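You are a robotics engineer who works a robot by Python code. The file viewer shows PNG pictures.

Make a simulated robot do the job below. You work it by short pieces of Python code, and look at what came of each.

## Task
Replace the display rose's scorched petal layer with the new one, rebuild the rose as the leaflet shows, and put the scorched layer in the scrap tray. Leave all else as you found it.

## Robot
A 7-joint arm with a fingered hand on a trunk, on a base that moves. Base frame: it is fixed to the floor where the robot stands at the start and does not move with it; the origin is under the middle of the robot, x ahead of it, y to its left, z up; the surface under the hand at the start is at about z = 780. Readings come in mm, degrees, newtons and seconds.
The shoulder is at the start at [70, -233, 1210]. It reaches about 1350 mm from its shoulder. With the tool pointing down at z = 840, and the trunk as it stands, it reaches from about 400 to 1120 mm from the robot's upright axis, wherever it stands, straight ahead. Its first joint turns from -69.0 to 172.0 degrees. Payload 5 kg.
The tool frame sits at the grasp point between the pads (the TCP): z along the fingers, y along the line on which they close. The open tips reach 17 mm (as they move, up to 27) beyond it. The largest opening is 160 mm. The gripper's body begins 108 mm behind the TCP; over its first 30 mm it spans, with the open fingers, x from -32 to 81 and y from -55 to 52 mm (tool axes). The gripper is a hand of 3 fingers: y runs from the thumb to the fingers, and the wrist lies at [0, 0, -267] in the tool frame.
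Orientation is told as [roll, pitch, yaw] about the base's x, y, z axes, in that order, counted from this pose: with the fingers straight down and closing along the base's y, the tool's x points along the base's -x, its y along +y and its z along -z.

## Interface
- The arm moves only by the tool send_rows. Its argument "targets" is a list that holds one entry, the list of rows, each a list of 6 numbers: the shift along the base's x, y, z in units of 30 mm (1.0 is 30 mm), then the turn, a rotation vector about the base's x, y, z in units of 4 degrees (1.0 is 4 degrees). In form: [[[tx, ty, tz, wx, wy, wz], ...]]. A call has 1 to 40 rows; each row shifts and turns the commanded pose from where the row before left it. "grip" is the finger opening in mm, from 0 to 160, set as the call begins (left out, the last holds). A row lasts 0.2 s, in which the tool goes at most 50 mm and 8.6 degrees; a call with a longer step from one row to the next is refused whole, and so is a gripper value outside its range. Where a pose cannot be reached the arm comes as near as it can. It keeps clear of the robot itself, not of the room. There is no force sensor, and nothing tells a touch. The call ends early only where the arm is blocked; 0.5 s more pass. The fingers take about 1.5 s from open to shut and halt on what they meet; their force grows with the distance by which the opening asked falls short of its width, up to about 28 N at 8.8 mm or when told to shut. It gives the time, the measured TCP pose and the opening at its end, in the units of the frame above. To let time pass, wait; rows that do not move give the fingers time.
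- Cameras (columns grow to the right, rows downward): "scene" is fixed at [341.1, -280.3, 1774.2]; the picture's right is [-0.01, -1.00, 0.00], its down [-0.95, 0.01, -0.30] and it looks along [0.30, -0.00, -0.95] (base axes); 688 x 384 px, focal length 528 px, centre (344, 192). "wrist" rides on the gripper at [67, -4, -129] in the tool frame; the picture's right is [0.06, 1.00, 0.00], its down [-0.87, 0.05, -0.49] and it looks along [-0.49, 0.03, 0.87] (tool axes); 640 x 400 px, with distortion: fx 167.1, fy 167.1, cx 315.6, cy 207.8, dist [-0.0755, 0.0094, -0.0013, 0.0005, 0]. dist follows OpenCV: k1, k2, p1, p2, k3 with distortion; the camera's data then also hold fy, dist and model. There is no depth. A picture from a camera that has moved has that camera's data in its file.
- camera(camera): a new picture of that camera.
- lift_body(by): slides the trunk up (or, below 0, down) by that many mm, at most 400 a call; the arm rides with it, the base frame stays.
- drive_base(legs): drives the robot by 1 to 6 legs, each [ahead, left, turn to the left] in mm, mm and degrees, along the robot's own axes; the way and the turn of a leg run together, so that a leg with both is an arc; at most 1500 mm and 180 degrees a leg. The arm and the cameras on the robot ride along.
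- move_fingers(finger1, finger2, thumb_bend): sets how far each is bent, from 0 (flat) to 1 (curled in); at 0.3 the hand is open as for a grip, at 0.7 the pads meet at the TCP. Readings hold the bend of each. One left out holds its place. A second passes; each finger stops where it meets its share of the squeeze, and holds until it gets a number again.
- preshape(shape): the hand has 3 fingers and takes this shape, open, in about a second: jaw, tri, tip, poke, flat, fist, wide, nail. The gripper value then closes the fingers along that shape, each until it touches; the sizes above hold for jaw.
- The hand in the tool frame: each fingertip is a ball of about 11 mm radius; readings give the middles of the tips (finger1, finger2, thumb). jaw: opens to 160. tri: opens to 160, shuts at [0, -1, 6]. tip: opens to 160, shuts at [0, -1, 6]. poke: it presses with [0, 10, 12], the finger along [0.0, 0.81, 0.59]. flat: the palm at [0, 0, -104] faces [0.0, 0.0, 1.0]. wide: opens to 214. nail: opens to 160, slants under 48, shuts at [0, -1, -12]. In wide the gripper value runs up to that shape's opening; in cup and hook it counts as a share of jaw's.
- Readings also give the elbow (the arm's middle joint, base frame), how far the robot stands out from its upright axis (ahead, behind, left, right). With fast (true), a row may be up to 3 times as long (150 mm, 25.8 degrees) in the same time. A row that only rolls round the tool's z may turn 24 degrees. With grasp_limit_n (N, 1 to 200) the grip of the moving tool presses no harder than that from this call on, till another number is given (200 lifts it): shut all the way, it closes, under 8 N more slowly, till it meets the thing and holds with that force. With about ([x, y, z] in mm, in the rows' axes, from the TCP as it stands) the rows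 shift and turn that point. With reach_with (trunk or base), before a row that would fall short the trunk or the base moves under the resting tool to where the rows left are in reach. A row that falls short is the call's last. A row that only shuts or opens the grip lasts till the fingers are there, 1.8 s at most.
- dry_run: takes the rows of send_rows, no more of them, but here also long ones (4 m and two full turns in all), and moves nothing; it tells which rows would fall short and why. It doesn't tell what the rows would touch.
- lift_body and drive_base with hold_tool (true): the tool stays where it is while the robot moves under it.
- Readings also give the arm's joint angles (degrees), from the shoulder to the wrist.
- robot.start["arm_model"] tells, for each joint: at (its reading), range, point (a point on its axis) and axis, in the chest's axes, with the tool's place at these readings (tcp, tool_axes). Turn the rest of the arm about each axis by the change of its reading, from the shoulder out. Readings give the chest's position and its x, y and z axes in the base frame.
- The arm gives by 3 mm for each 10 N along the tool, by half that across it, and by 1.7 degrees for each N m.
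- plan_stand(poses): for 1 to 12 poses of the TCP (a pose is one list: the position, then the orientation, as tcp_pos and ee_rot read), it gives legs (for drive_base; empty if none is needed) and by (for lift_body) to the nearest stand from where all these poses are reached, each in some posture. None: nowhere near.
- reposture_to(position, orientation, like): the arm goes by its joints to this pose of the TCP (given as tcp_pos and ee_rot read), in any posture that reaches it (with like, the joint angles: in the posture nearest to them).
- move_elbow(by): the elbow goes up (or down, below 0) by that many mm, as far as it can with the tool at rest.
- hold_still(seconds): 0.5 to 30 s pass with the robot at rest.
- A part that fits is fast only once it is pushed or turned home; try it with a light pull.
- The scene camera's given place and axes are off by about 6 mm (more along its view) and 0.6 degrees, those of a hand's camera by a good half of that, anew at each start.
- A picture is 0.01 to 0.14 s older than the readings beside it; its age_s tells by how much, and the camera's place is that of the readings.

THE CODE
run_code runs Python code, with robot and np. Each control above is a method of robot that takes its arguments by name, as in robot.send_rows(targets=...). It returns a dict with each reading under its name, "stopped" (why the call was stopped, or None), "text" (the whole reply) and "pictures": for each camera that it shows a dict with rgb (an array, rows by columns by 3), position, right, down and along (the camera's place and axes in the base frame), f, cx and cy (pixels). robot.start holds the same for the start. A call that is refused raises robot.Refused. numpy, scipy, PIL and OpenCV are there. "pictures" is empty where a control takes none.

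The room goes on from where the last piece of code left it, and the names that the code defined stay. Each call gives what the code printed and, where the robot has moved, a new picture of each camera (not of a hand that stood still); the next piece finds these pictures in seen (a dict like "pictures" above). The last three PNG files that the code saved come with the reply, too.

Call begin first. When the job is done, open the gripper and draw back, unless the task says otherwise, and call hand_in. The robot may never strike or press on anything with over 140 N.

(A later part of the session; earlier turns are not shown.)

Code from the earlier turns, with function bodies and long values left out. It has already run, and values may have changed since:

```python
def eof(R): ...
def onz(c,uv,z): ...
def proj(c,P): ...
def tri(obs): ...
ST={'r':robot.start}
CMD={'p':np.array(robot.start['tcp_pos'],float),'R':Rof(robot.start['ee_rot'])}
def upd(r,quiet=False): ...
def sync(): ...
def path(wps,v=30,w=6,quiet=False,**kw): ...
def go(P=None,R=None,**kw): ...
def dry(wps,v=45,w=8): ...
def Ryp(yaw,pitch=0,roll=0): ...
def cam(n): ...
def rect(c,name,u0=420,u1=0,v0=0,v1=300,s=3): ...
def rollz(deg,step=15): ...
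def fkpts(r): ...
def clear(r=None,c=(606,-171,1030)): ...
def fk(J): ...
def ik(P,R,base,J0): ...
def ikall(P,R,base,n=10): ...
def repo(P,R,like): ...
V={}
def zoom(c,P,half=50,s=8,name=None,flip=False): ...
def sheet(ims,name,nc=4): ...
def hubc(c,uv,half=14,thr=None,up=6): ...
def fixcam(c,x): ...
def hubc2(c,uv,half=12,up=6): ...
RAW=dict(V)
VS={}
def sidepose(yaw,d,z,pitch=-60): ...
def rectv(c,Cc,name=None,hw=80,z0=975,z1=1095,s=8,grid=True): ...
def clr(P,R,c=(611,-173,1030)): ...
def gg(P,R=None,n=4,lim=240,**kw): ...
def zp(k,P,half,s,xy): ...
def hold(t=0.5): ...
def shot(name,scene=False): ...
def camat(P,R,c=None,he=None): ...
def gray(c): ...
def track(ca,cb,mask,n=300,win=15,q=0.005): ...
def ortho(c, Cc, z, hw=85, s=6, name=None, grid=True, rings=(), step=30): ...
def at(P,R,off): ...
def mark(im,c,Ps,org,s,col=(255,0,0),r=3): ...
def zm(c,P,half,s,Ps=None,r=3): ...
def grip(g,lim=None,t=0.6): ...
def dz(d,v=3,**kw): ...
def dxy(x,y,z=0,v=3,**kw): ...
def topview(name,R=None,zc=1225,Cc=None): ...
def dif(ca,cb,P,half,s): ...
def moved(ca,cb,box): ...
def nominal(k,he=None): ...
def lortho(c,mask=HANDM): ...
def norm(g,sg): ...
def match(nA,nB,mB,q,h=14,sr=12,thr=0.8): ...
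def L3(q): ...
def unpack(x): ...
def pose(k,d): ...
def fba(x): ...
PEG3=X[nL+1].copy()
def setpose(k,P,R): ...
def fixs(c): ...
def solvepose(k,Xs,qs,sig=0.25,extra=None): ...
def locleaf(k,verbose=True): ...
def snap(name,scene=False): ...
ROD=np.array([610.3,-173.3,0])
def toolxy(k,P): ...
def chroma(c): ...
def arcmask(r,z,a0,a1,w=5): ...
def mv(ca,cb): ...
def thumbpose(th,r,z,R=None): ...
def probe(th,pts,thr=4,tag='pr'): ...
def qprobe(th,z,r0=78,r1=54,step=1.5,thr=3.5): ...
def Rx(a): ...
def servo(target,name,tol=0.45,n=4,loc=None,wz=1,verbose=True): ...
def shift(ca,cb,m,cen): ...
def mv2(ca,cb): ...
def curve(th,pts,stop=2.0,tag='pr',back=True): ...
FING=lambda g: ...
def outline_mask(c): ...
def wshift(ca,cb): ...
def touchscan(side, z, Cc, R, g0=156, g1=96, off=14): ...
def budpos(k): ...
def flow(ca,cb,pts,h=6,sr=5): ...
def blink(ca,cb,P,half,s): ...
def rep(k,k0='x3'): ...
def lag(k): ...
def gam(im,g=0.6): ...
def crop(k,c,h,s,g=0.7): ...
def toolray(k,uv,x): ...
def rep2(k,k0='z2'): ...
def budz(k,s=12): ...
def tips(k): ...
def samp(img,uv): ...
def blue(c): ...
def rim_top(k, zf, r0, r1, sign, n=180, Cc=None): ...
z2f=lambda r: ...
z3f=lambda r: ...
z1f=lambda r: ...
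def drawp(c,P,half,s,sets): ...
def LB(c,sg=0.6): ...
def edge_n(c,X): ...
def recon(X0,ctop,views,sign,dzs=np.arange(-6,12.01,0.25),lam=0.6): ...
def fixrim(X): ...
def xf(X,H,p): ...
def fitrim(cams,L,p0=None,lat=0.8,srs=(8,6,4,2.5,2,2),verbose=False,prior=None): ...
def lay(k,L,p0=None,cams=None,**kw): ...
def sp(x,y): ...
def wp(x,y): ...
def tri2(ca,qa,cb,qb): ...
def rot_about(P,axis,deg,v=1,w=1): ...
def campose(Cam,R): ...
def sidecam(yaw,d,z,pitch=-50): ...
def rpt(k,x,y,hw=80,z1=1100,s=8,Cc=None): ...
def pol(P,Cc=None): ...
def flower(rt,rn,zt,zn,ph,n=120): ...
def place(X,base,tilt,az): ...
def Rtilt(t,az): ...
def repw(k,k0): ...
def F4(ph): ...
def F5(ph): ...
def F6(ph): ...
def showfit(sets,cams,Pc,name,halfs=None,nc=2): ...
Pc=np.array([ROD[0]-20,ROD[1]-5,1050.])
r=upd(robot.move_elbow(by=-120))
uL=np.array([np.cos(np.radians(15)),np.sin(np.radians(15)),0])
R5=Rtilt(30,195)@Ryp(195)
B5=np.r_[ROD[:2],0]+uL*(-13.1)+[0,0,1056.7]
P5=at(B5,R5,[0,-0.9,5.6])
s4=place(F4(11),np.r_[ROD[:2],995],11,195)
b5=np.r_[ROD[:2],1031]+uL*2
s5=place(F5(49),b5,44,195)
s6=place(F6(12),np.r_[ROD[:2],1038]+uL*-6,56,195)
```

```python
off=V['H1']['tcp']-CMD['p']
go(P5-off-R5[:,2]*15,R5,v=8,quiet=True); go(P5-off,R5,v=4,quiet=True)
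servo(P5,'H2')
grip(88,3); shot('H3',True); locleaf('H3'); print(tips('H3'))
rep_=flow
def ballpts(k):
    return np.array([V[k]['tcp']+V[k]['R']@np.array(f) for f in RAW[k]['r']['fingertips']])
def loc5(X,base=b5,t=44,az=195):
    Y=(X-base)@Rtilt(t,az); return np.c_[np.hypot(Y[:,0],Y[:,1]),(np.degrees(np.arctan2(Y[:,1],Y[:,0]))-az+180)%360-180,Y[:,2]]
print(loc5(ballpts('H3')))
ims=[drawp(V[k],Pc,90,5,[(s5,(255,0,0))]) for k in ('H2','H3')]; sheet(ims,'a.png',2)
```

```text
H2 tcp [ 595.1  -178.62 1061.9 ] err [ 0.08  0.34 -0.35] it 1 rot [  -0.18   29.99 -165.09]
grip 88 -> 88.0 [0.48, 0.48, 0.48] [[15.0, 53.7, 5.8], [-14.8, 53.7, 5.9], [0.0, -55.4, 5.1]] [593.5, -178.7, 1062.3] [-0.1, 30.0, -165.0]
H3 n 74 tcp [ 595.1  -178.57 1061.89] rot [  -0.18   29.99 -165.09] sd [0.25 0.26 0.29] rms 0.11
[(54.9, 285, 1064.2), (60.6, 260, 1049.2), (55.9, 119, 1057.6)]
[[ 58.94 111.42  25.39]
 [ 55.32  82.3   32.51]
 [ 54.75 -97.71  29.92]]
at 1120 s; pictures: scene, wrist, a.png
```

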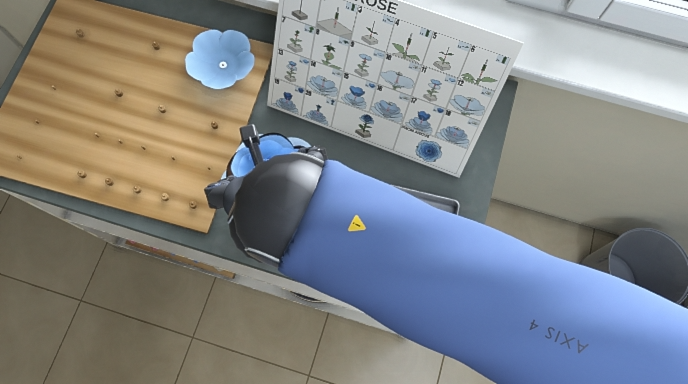

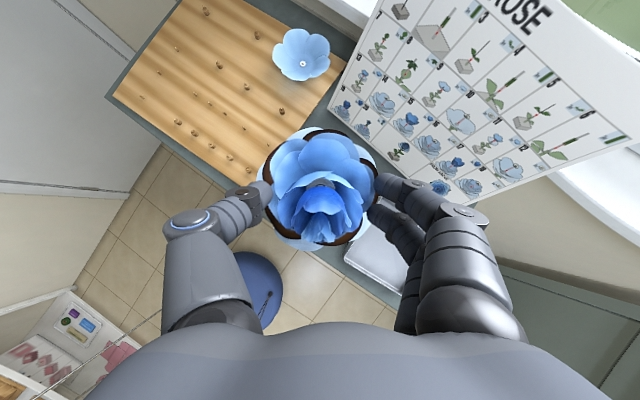

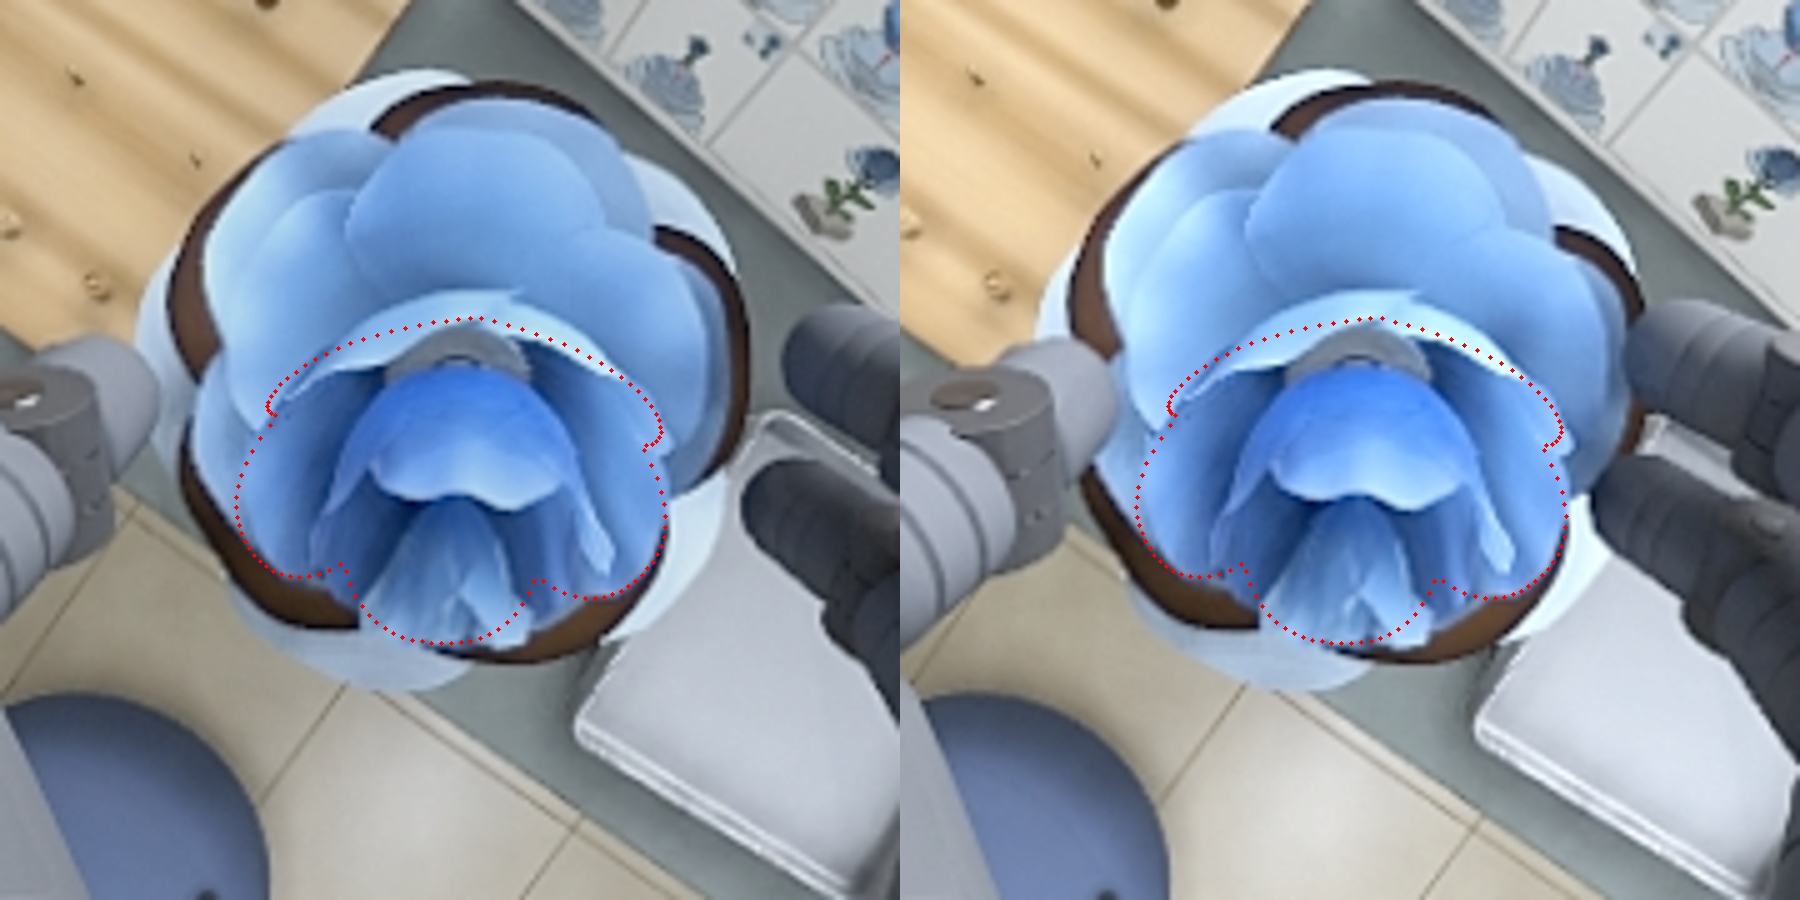

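```python
grip(69,3); shot('H4'); locleaf('H4'); print(loc5(ballpts('H4')))
d=np.abs(V['H4']['rgb'].astype(float)-V['H3']['rgb'])[150:235,295:345].mean(); print('diff',d)
ims=[drawp(V[k],Pc,90,5,[(s5,(255,0,0))]) for k in ('H3','H4')]; sheet(ims,'a.png',2)
```

```text
grip 69 -> 68.6 [0.53, 0.53, 0.53] [[16.0, 44.9, 5.7], [-15.2, 44.9, 6.2], [-0.7, -45.9, 4.8]] [593.5, -178.7, 1062.3] [-0.1, 30.0, -165.0]
H4 n 74 tcp [ 595.11 -178.58 1061.9 ] rot [  -0.18   29.99 -165.09] sd [0.25 0.26 0.29] rms 0.11
[[ 51.3  116.07  25.26]
 [ 46.7   80.32  32.33]
 [ 45.25 -98.55  30.36]]
diff 11.446588235294117
at 1122 s; pictures: scene, wrist, a.png
```

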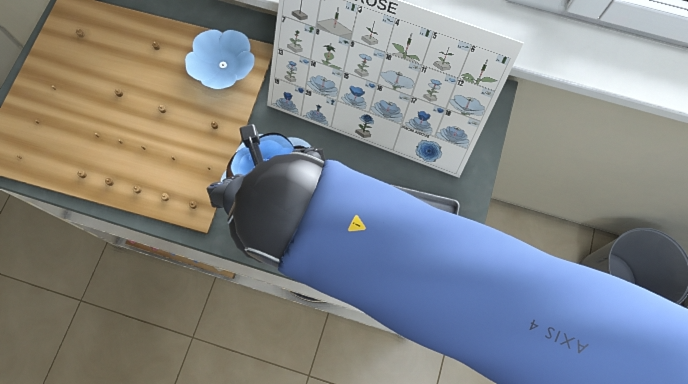

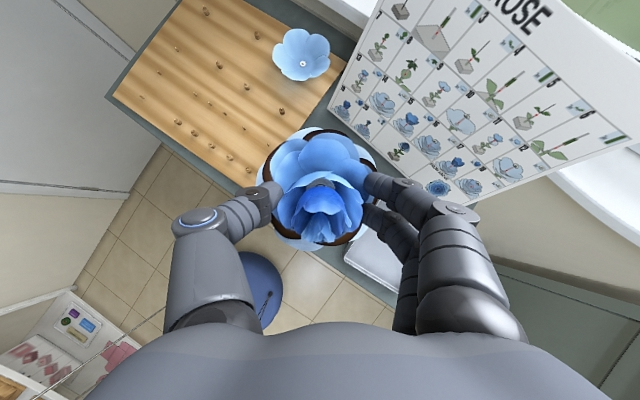

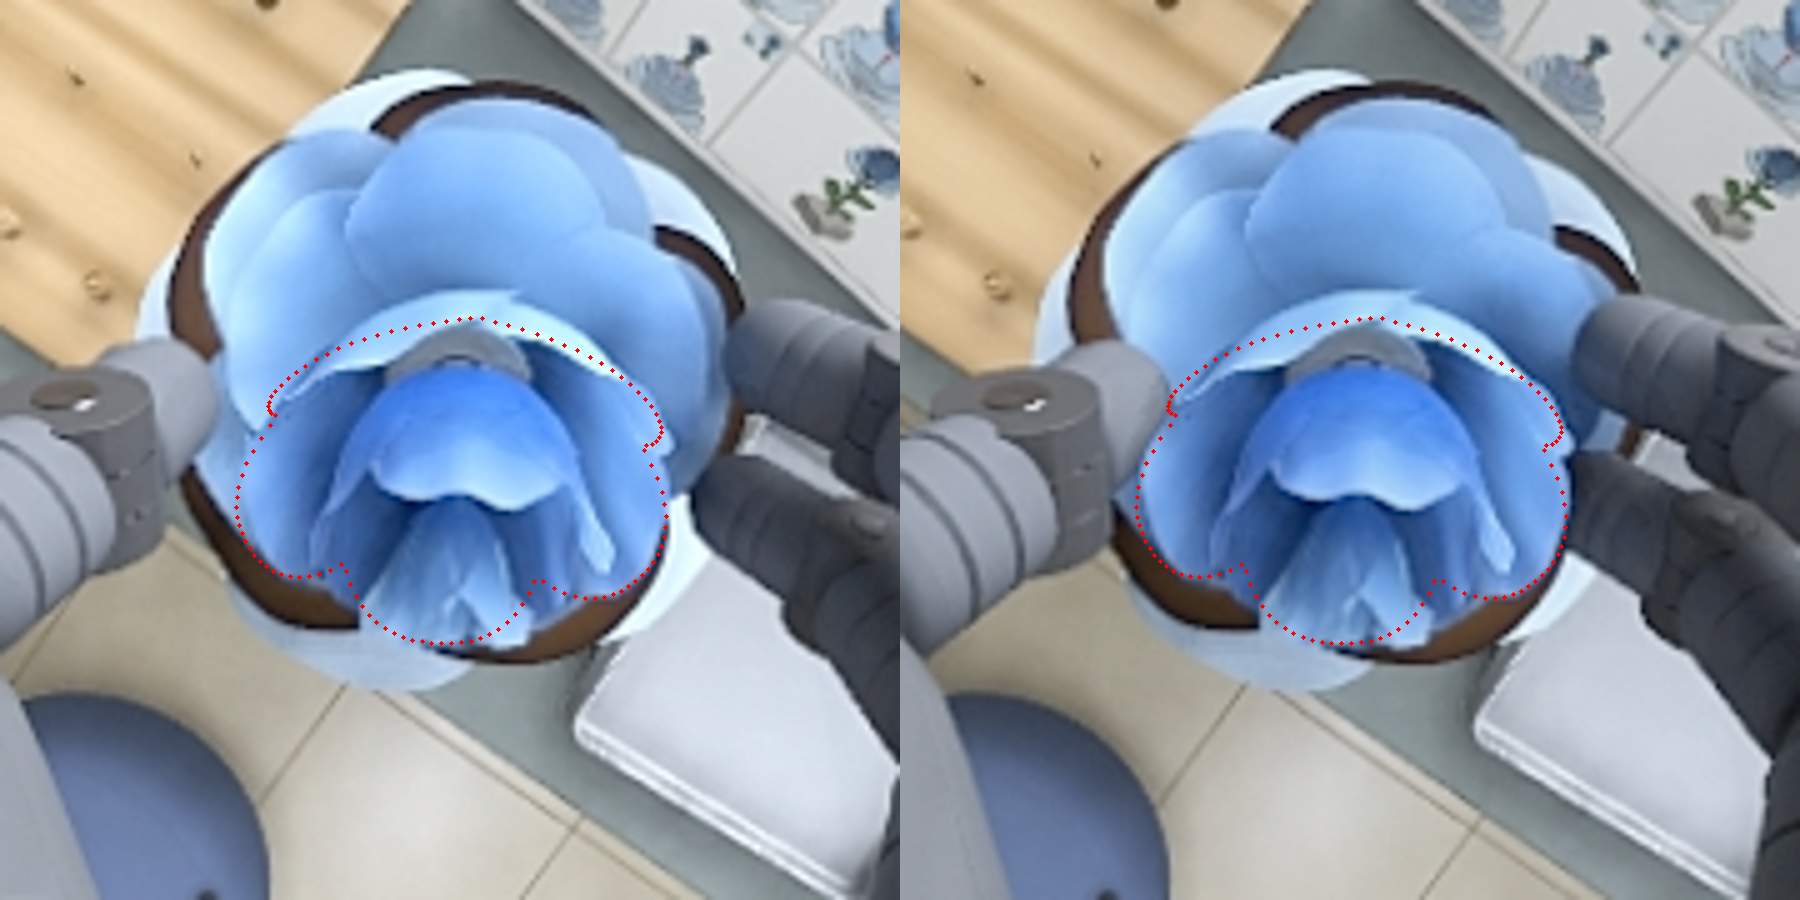

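```python
grip(44,3,1.0); shot('H5'); locleaf('H5'); print(loc5(ballpts('H5')))
ims=[drawp(V[k],Pc,90,5,[(s5,(255,0,0))]) for k in ('H4','H5')]; sheet(ims,'a.png',2)
```

```text
grip 44 -> 56.8 [0.56, 0.55, 0.56] [[14.9, 38.1, 6.4], [-15.5, 40.9, 6.7], [-0.6, -40.2, 4.9]] [593.5, -178.6, 1062.4] [-0.1, 30.0, -165.0]
H5 n 74 tcp [ 595.09 -178.5  1061.96] rot [  -0.19   29.98 -165.09] sd [0.25 0.26 0.29] rms 0.11
[[ 44.63 118.6   24.9 ]
 [ 42.74  78.92  31.97]
 [ 39.72 -99.92  30.28]]
at 1125 s; pictures: scene, wrist, a.png
```

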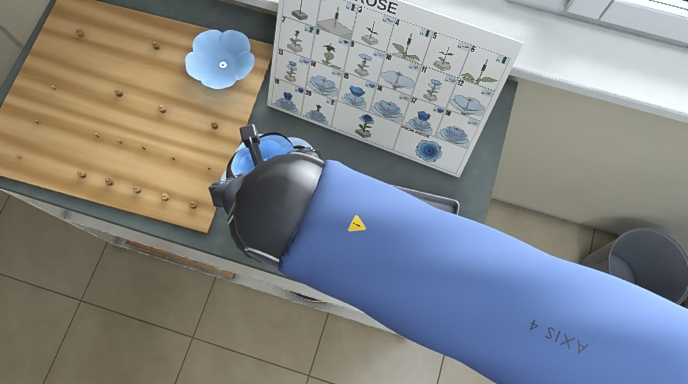

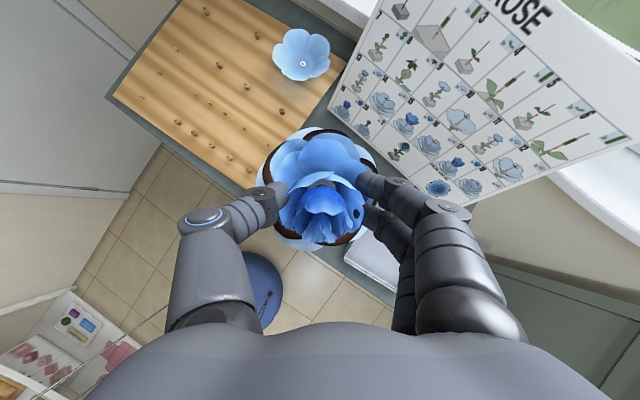

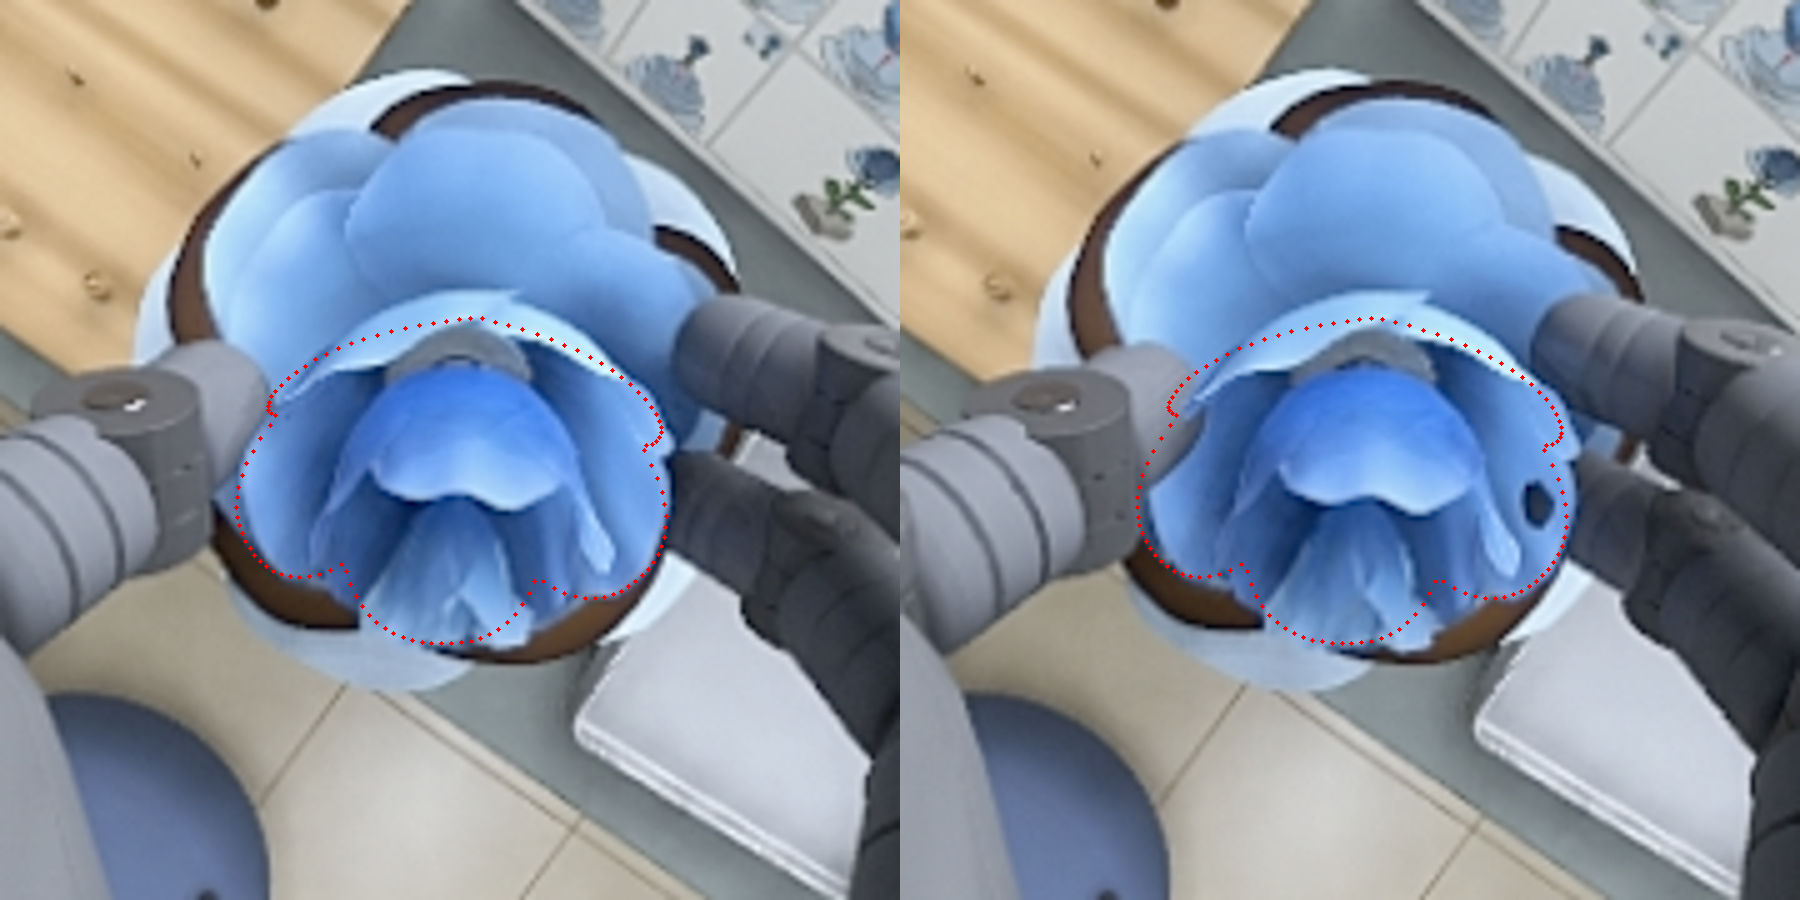

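```python
dz(4,v=1.5); shot('H6'); print(ST['r']['opening'],ST['r']['fingertips'])
c0=proj(V['H5'],Pc)[0]
ims=[gam(zoom(V[k],c0,90,5),0.75) for k in ('H5','H6')]; sheet(ims,'a.png',2)
```

```text
t 1125.4 tcp [595.0, -179.4, 1064.3] rot [-0.1, 30.0, -165.0] open 56.8 stop None J [109.7, 59.3, -117.3, 128.9, -56.8, -22.3, -131.5]
56.8 [[14.9, 38.1, 6.4], [-15.5, 40.9, 6.7], [-0.6, -40.2, 4.9]]
at 1126 s; pictures: scene, wrist, a.png
```

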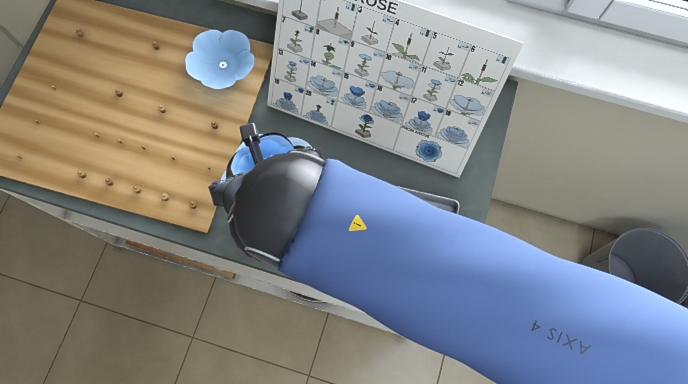

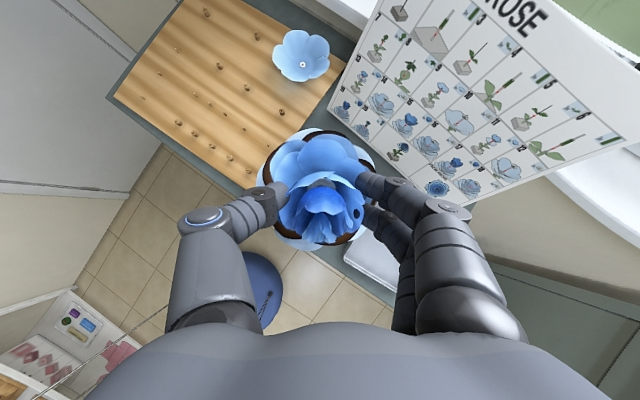

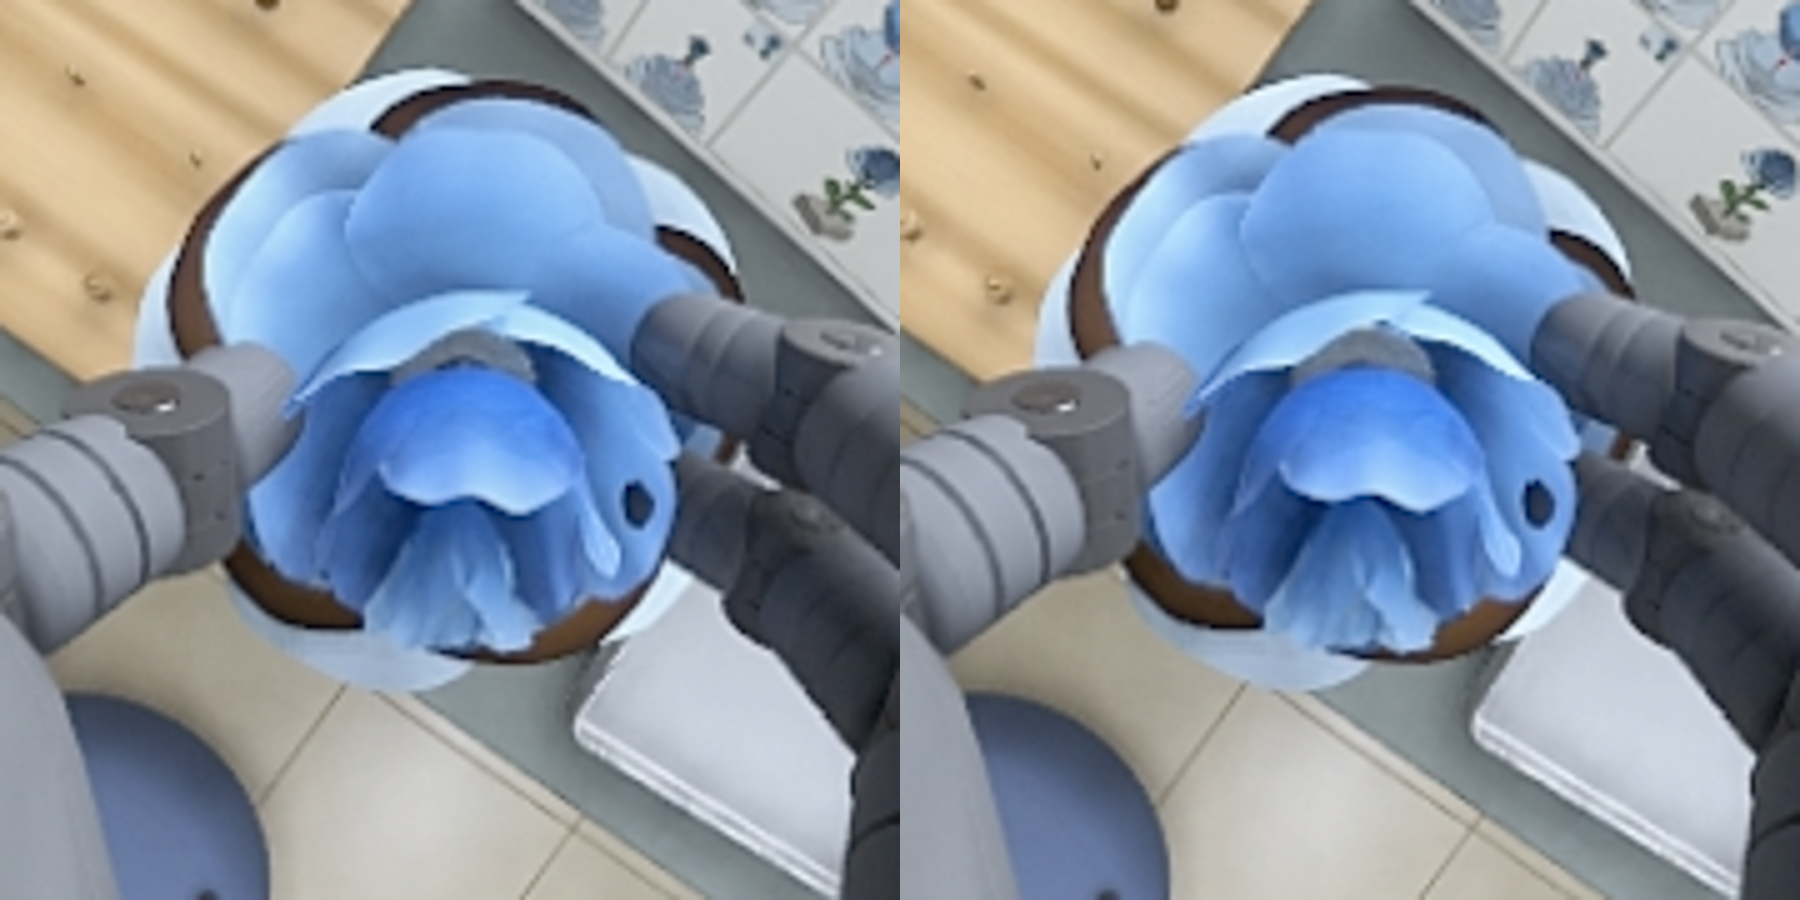

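```python
dz(10,v=1.5); shot('H7'); print(ST['r']['opening'],ST['r']['fingertips'])
ims=[gam(zoom(V[k],c0,90,5),0.75) for k in ('H6','H7')]; sheet(ims,'a.png',2)
```

```text
t 1127.6 tcp [594.3, -180.1, 1074.2] rot [-0.1, 30.0, -164.9] open 56.9 stop None J [110.4, 59.4, -116.7, 129.1, -57.7, -21.4, -130.9]
56.9 [[14.9, 38.1, 6.4], [-15.5, 40.9, 6.7], [-0.6, -40.2, 4.9]]
at 1128 s; pictures: scene, wrist, a.png
```

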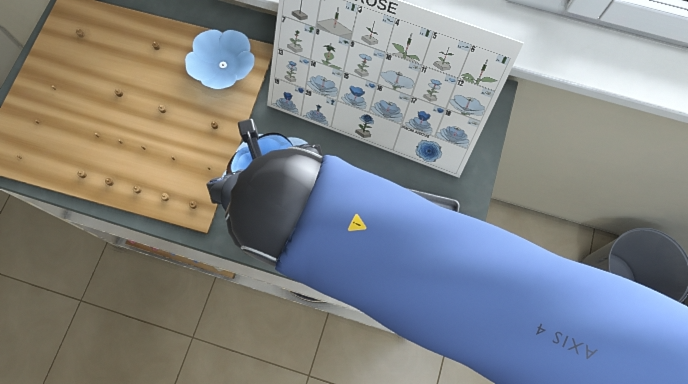

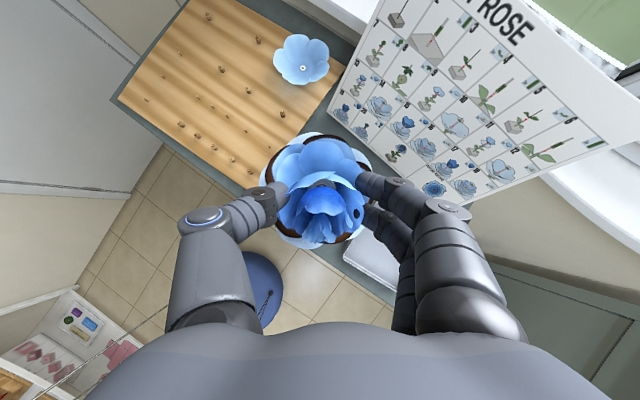

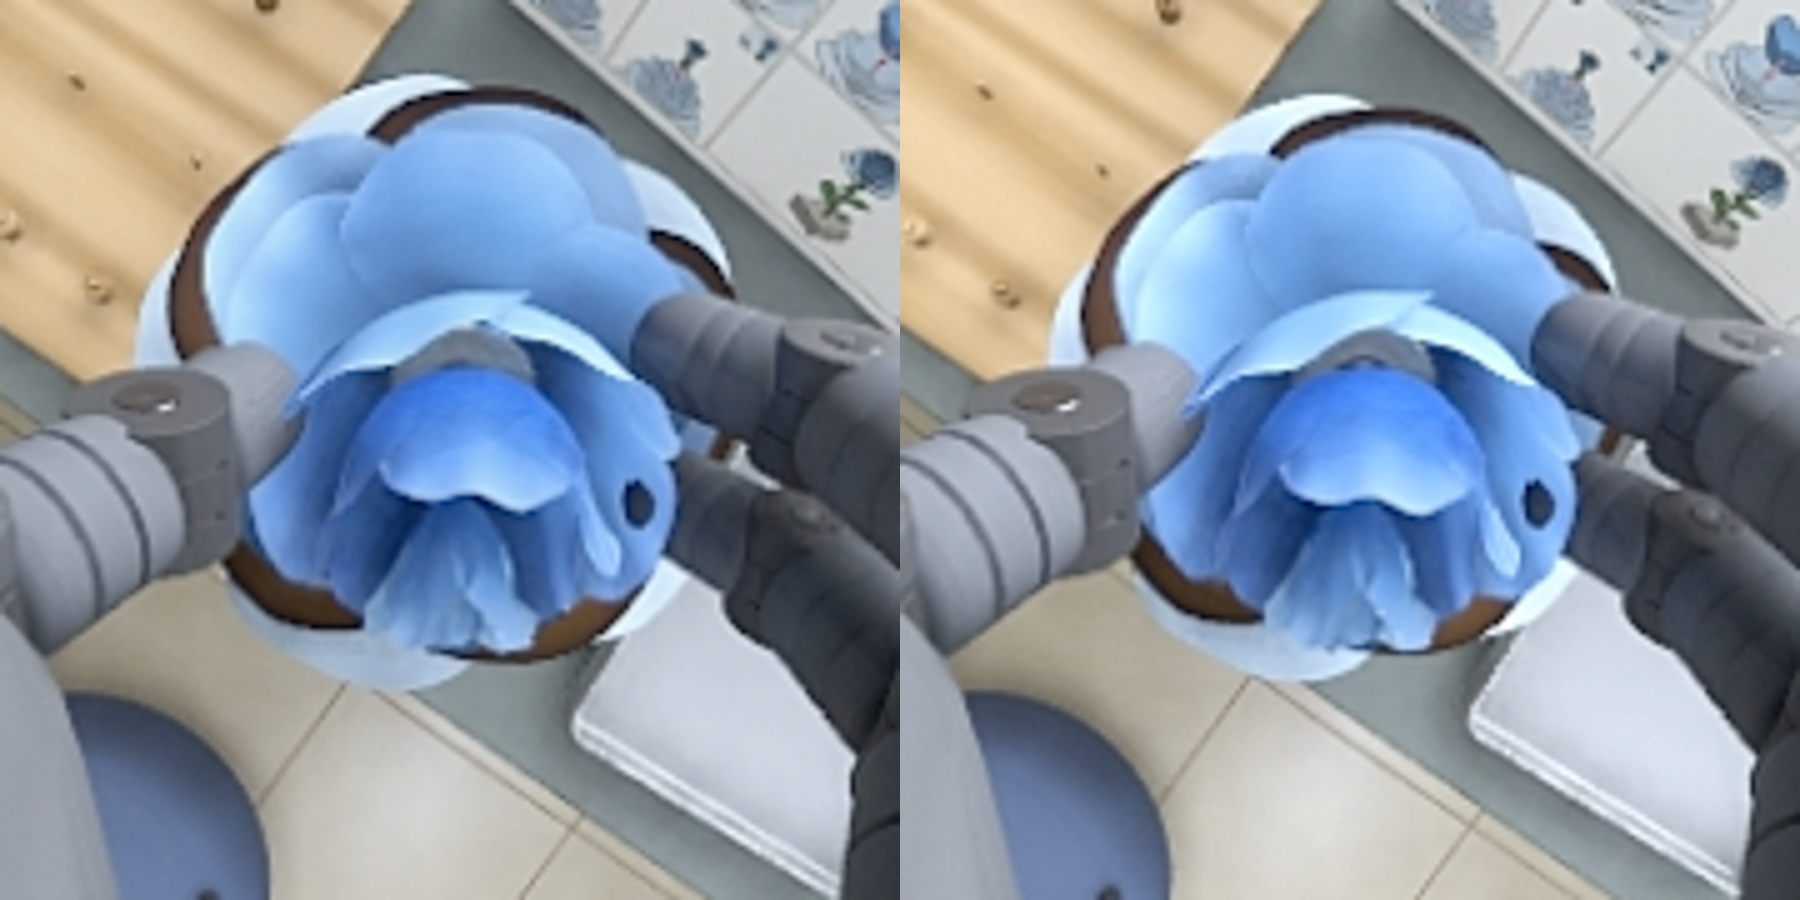

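```python
HUB5=V['H5']['R'].T@(np.r_[ROD[:2],1031.8]+uL*1.2-V['H5']['tcp']); AX5=V['H5']['R'].T@(Rtilt(44,195)@[0,0,1]); print(HUB5,AX5)
dz(30,v=4,quiet=True)
go(CMD['p']+uL*15+[0,0,10],Rtilt(5,195)@Ryp(195),v=4,w=1.5)
shot('H8',True); print(ST['r']['opening'],ST['r']['fingertips'])
ims=[gam(zoom(V[k],c0,90,5),0.75) for k in ('H7','H8')]; sheet(ims,'a.png',2)
gam(zoom(VS['H8'],V['H8']['tcp'],60,8),0.8).save('b.png')
```

```text
[-0.14 -0.99 34.74] [-0.24 -0.   -0.97]
t 1133.8 tcp [610.1, -177.8, 1114.7] rot [-0.2, 4.9, -164.9] open 56.9 stop None J [115.4, 46.5, -116.1, 113.0, -73.5, 9.1, -130.7]
56.9 [[14.9, 38.1, 6.4], [-15.5, 40.9, 6.7], [-0.6, -40.2, 4.9]]
at 1134 s; pictures: scene, wrist, a.png, b.png
```

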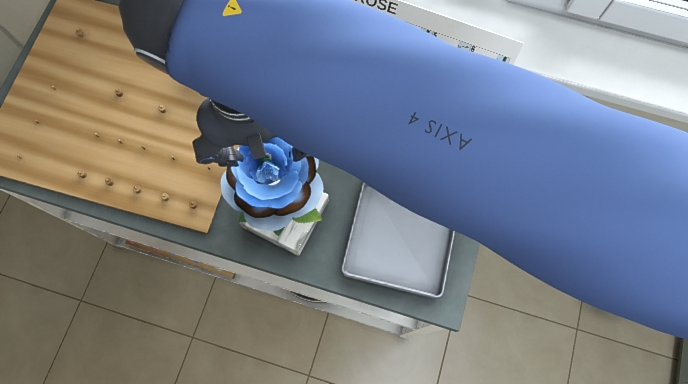

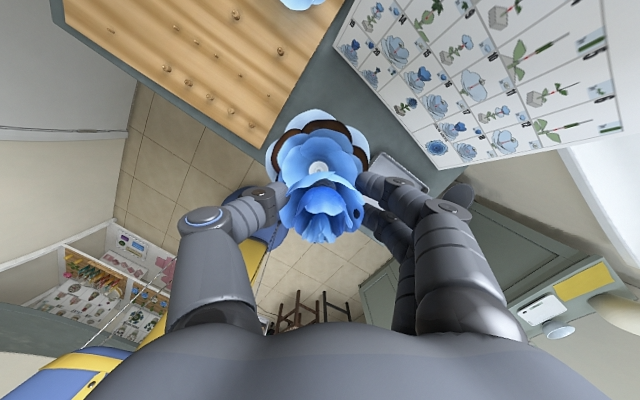

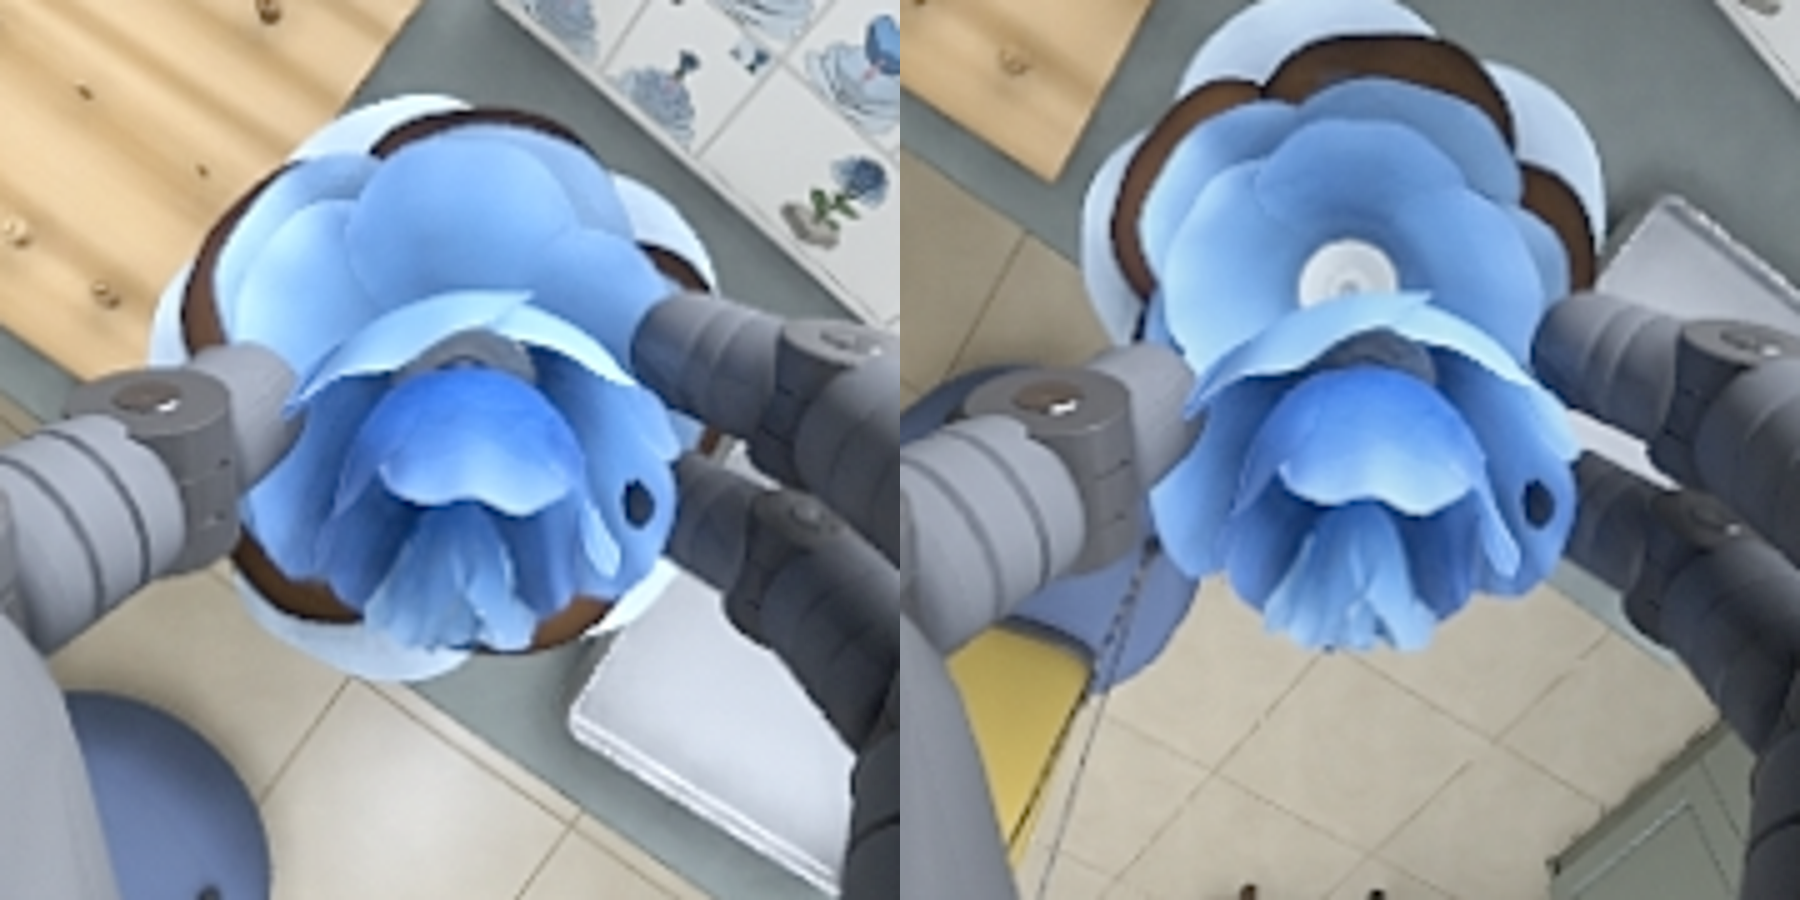

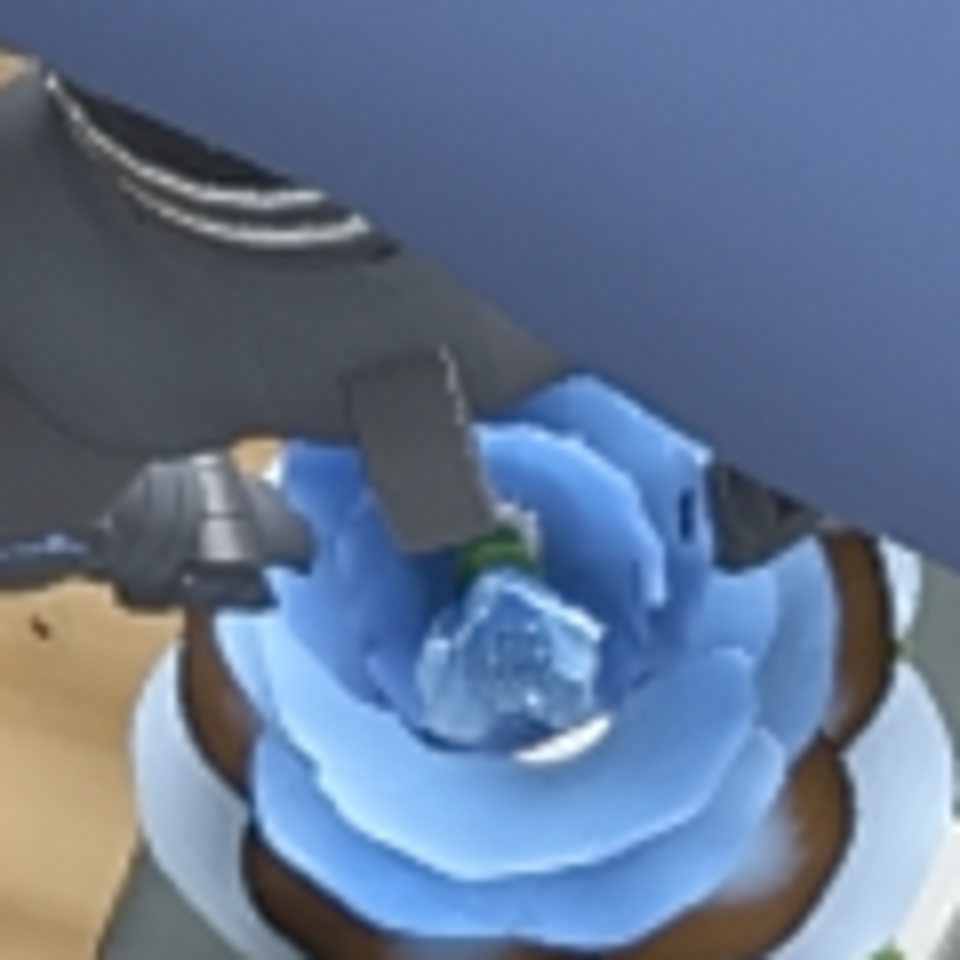

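```python
go([650,-100,1120],None,v=12,quiet=True); go([740,30,1100],None,v=14)
r=upd(robot.drive_base(legs=[[120,0,0]],hold_tool=True)); print(r['robot x, y, heading'],r['chest position'],r['elbow']); CMD['p']=np.array(r['tcp_pos'],float)
R5u=Rtilt(-14,195)@Ryp(195); print(R5u@AX5, PEG3)
Pp5=at([PEG3[0],PEG3[1],800.3],R5u,HUB5); print(Pp5)
dry([(Pp5+[0,0,120],R5u),(Pp5,R5u)])
shot('H9',True); print(ST['r']['opening'])
ims=[gam(zoom(V[k],c0,90,5),0.75) for k in ('H8','H9')]; sheet(ims,'a.png',2)
```

```text
t 1139.5 tcp [741.4, 29.3, 1101.7] rot [-0.2, 4.8, -164.9] open 56.9 stop None J [109.4, 22.0, -113.6, 90.2, -70.7, 13.7, -127.5]
t 1142.6 tcp [740.9, 29.7, 1101.6] rot [0.0, 4.6, -164.9] open 56.9 stop None J [110.7, 27.4, -111.0, 108.8, -71.5, 9.4, -114.9]
[3.8, 99.0, -0.3] [7.4, 95.2, 1399.9] [554.0, -358.2, 1570.1]
[-0.  0.  1.] [866.71 176.77 800.26]
[875.22 178.02 833.97]
every row is in reach
fingertips at the last pose, as now bent (base frame): [[899.0, 143.0, 824.0], [871.0, 133.0, 831.0], [865.0, 215.0, 829.0]]
56.9
at 1143 s; pictures: scene, wrist, a.png
```

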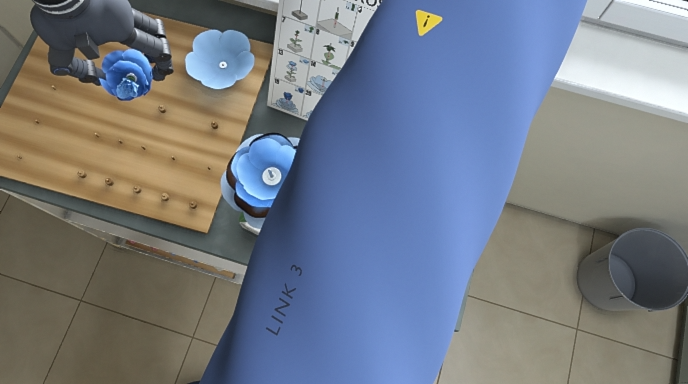

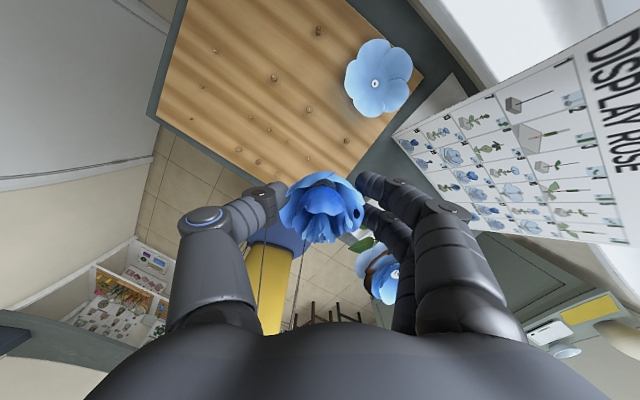

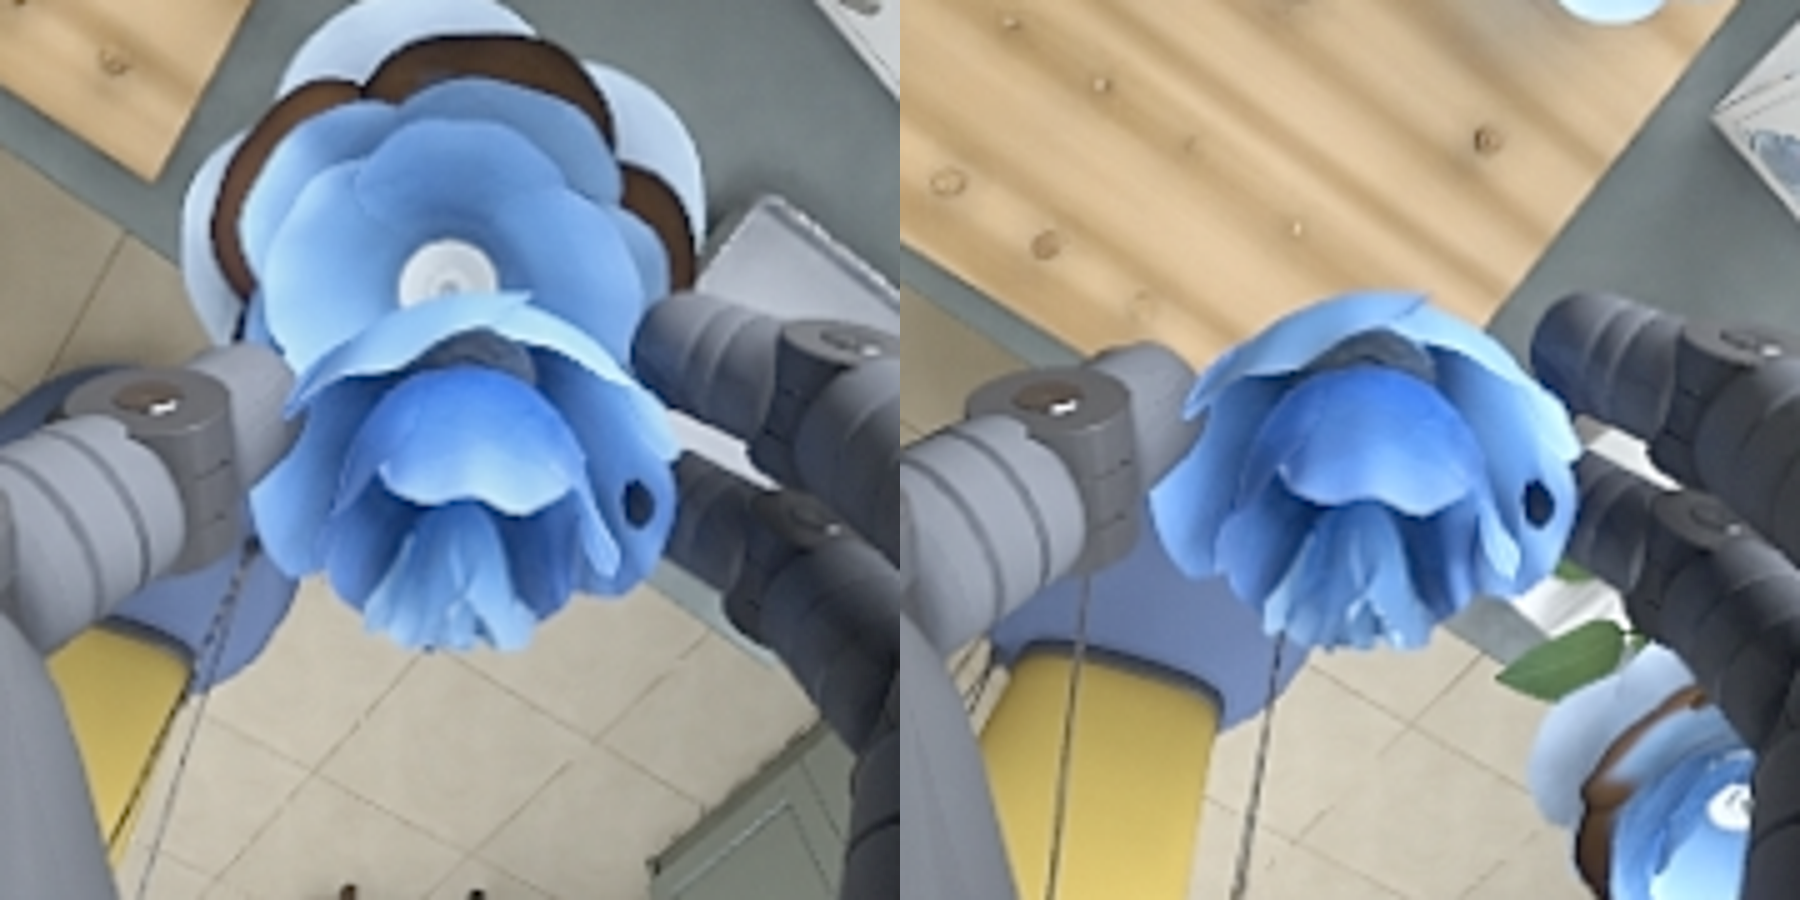

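```python
go(Pp5+[0,0,150],Rtilt(3,195)@Ryp(195),v=14,w=2,quiet=True); print(clear())
go(Pp5+[0,0,70],None,v=10,quiet=True); print(clear())
shot('H10',True)
go(Pp5+[0,0,45],R5u,v=4,w=1.5); print(clear())
shot('H11',True); locleaf('H11'); print(ST['r']['opening'])
pinb=np.array([PEG3[0],PEG3[1],800.3]); pint=pinb+[0,0,9]
ims=[gam(zoom(V[k],c0,90,5),0.75) for k in ('H10','H11')]; sheet(ims,'a.png',2)
ims=[zm(V[k],pinb,20,20,np.array([pinb,pint])) for k in ('H10','H11','pin_hi','pin_lo')]; sheet(ims,'b.png',2)
```

```text
[440, 429, 483, 463, 438]
[401, 382, 454, 442, 437]
t 1153.5 tcp [877.2, 177.3, 877.9] rot [-0.1, -14.3, -165.0] open 56.9 stop None J [89.7, -7.1, -125.6, 46.3, -74.4, 32.6, -141.6]
[386, 385, 508, 488, 463]
H11 no leaflet
56.9
at 1154 s; pictures: scene, wrist, a.png, b.png
```

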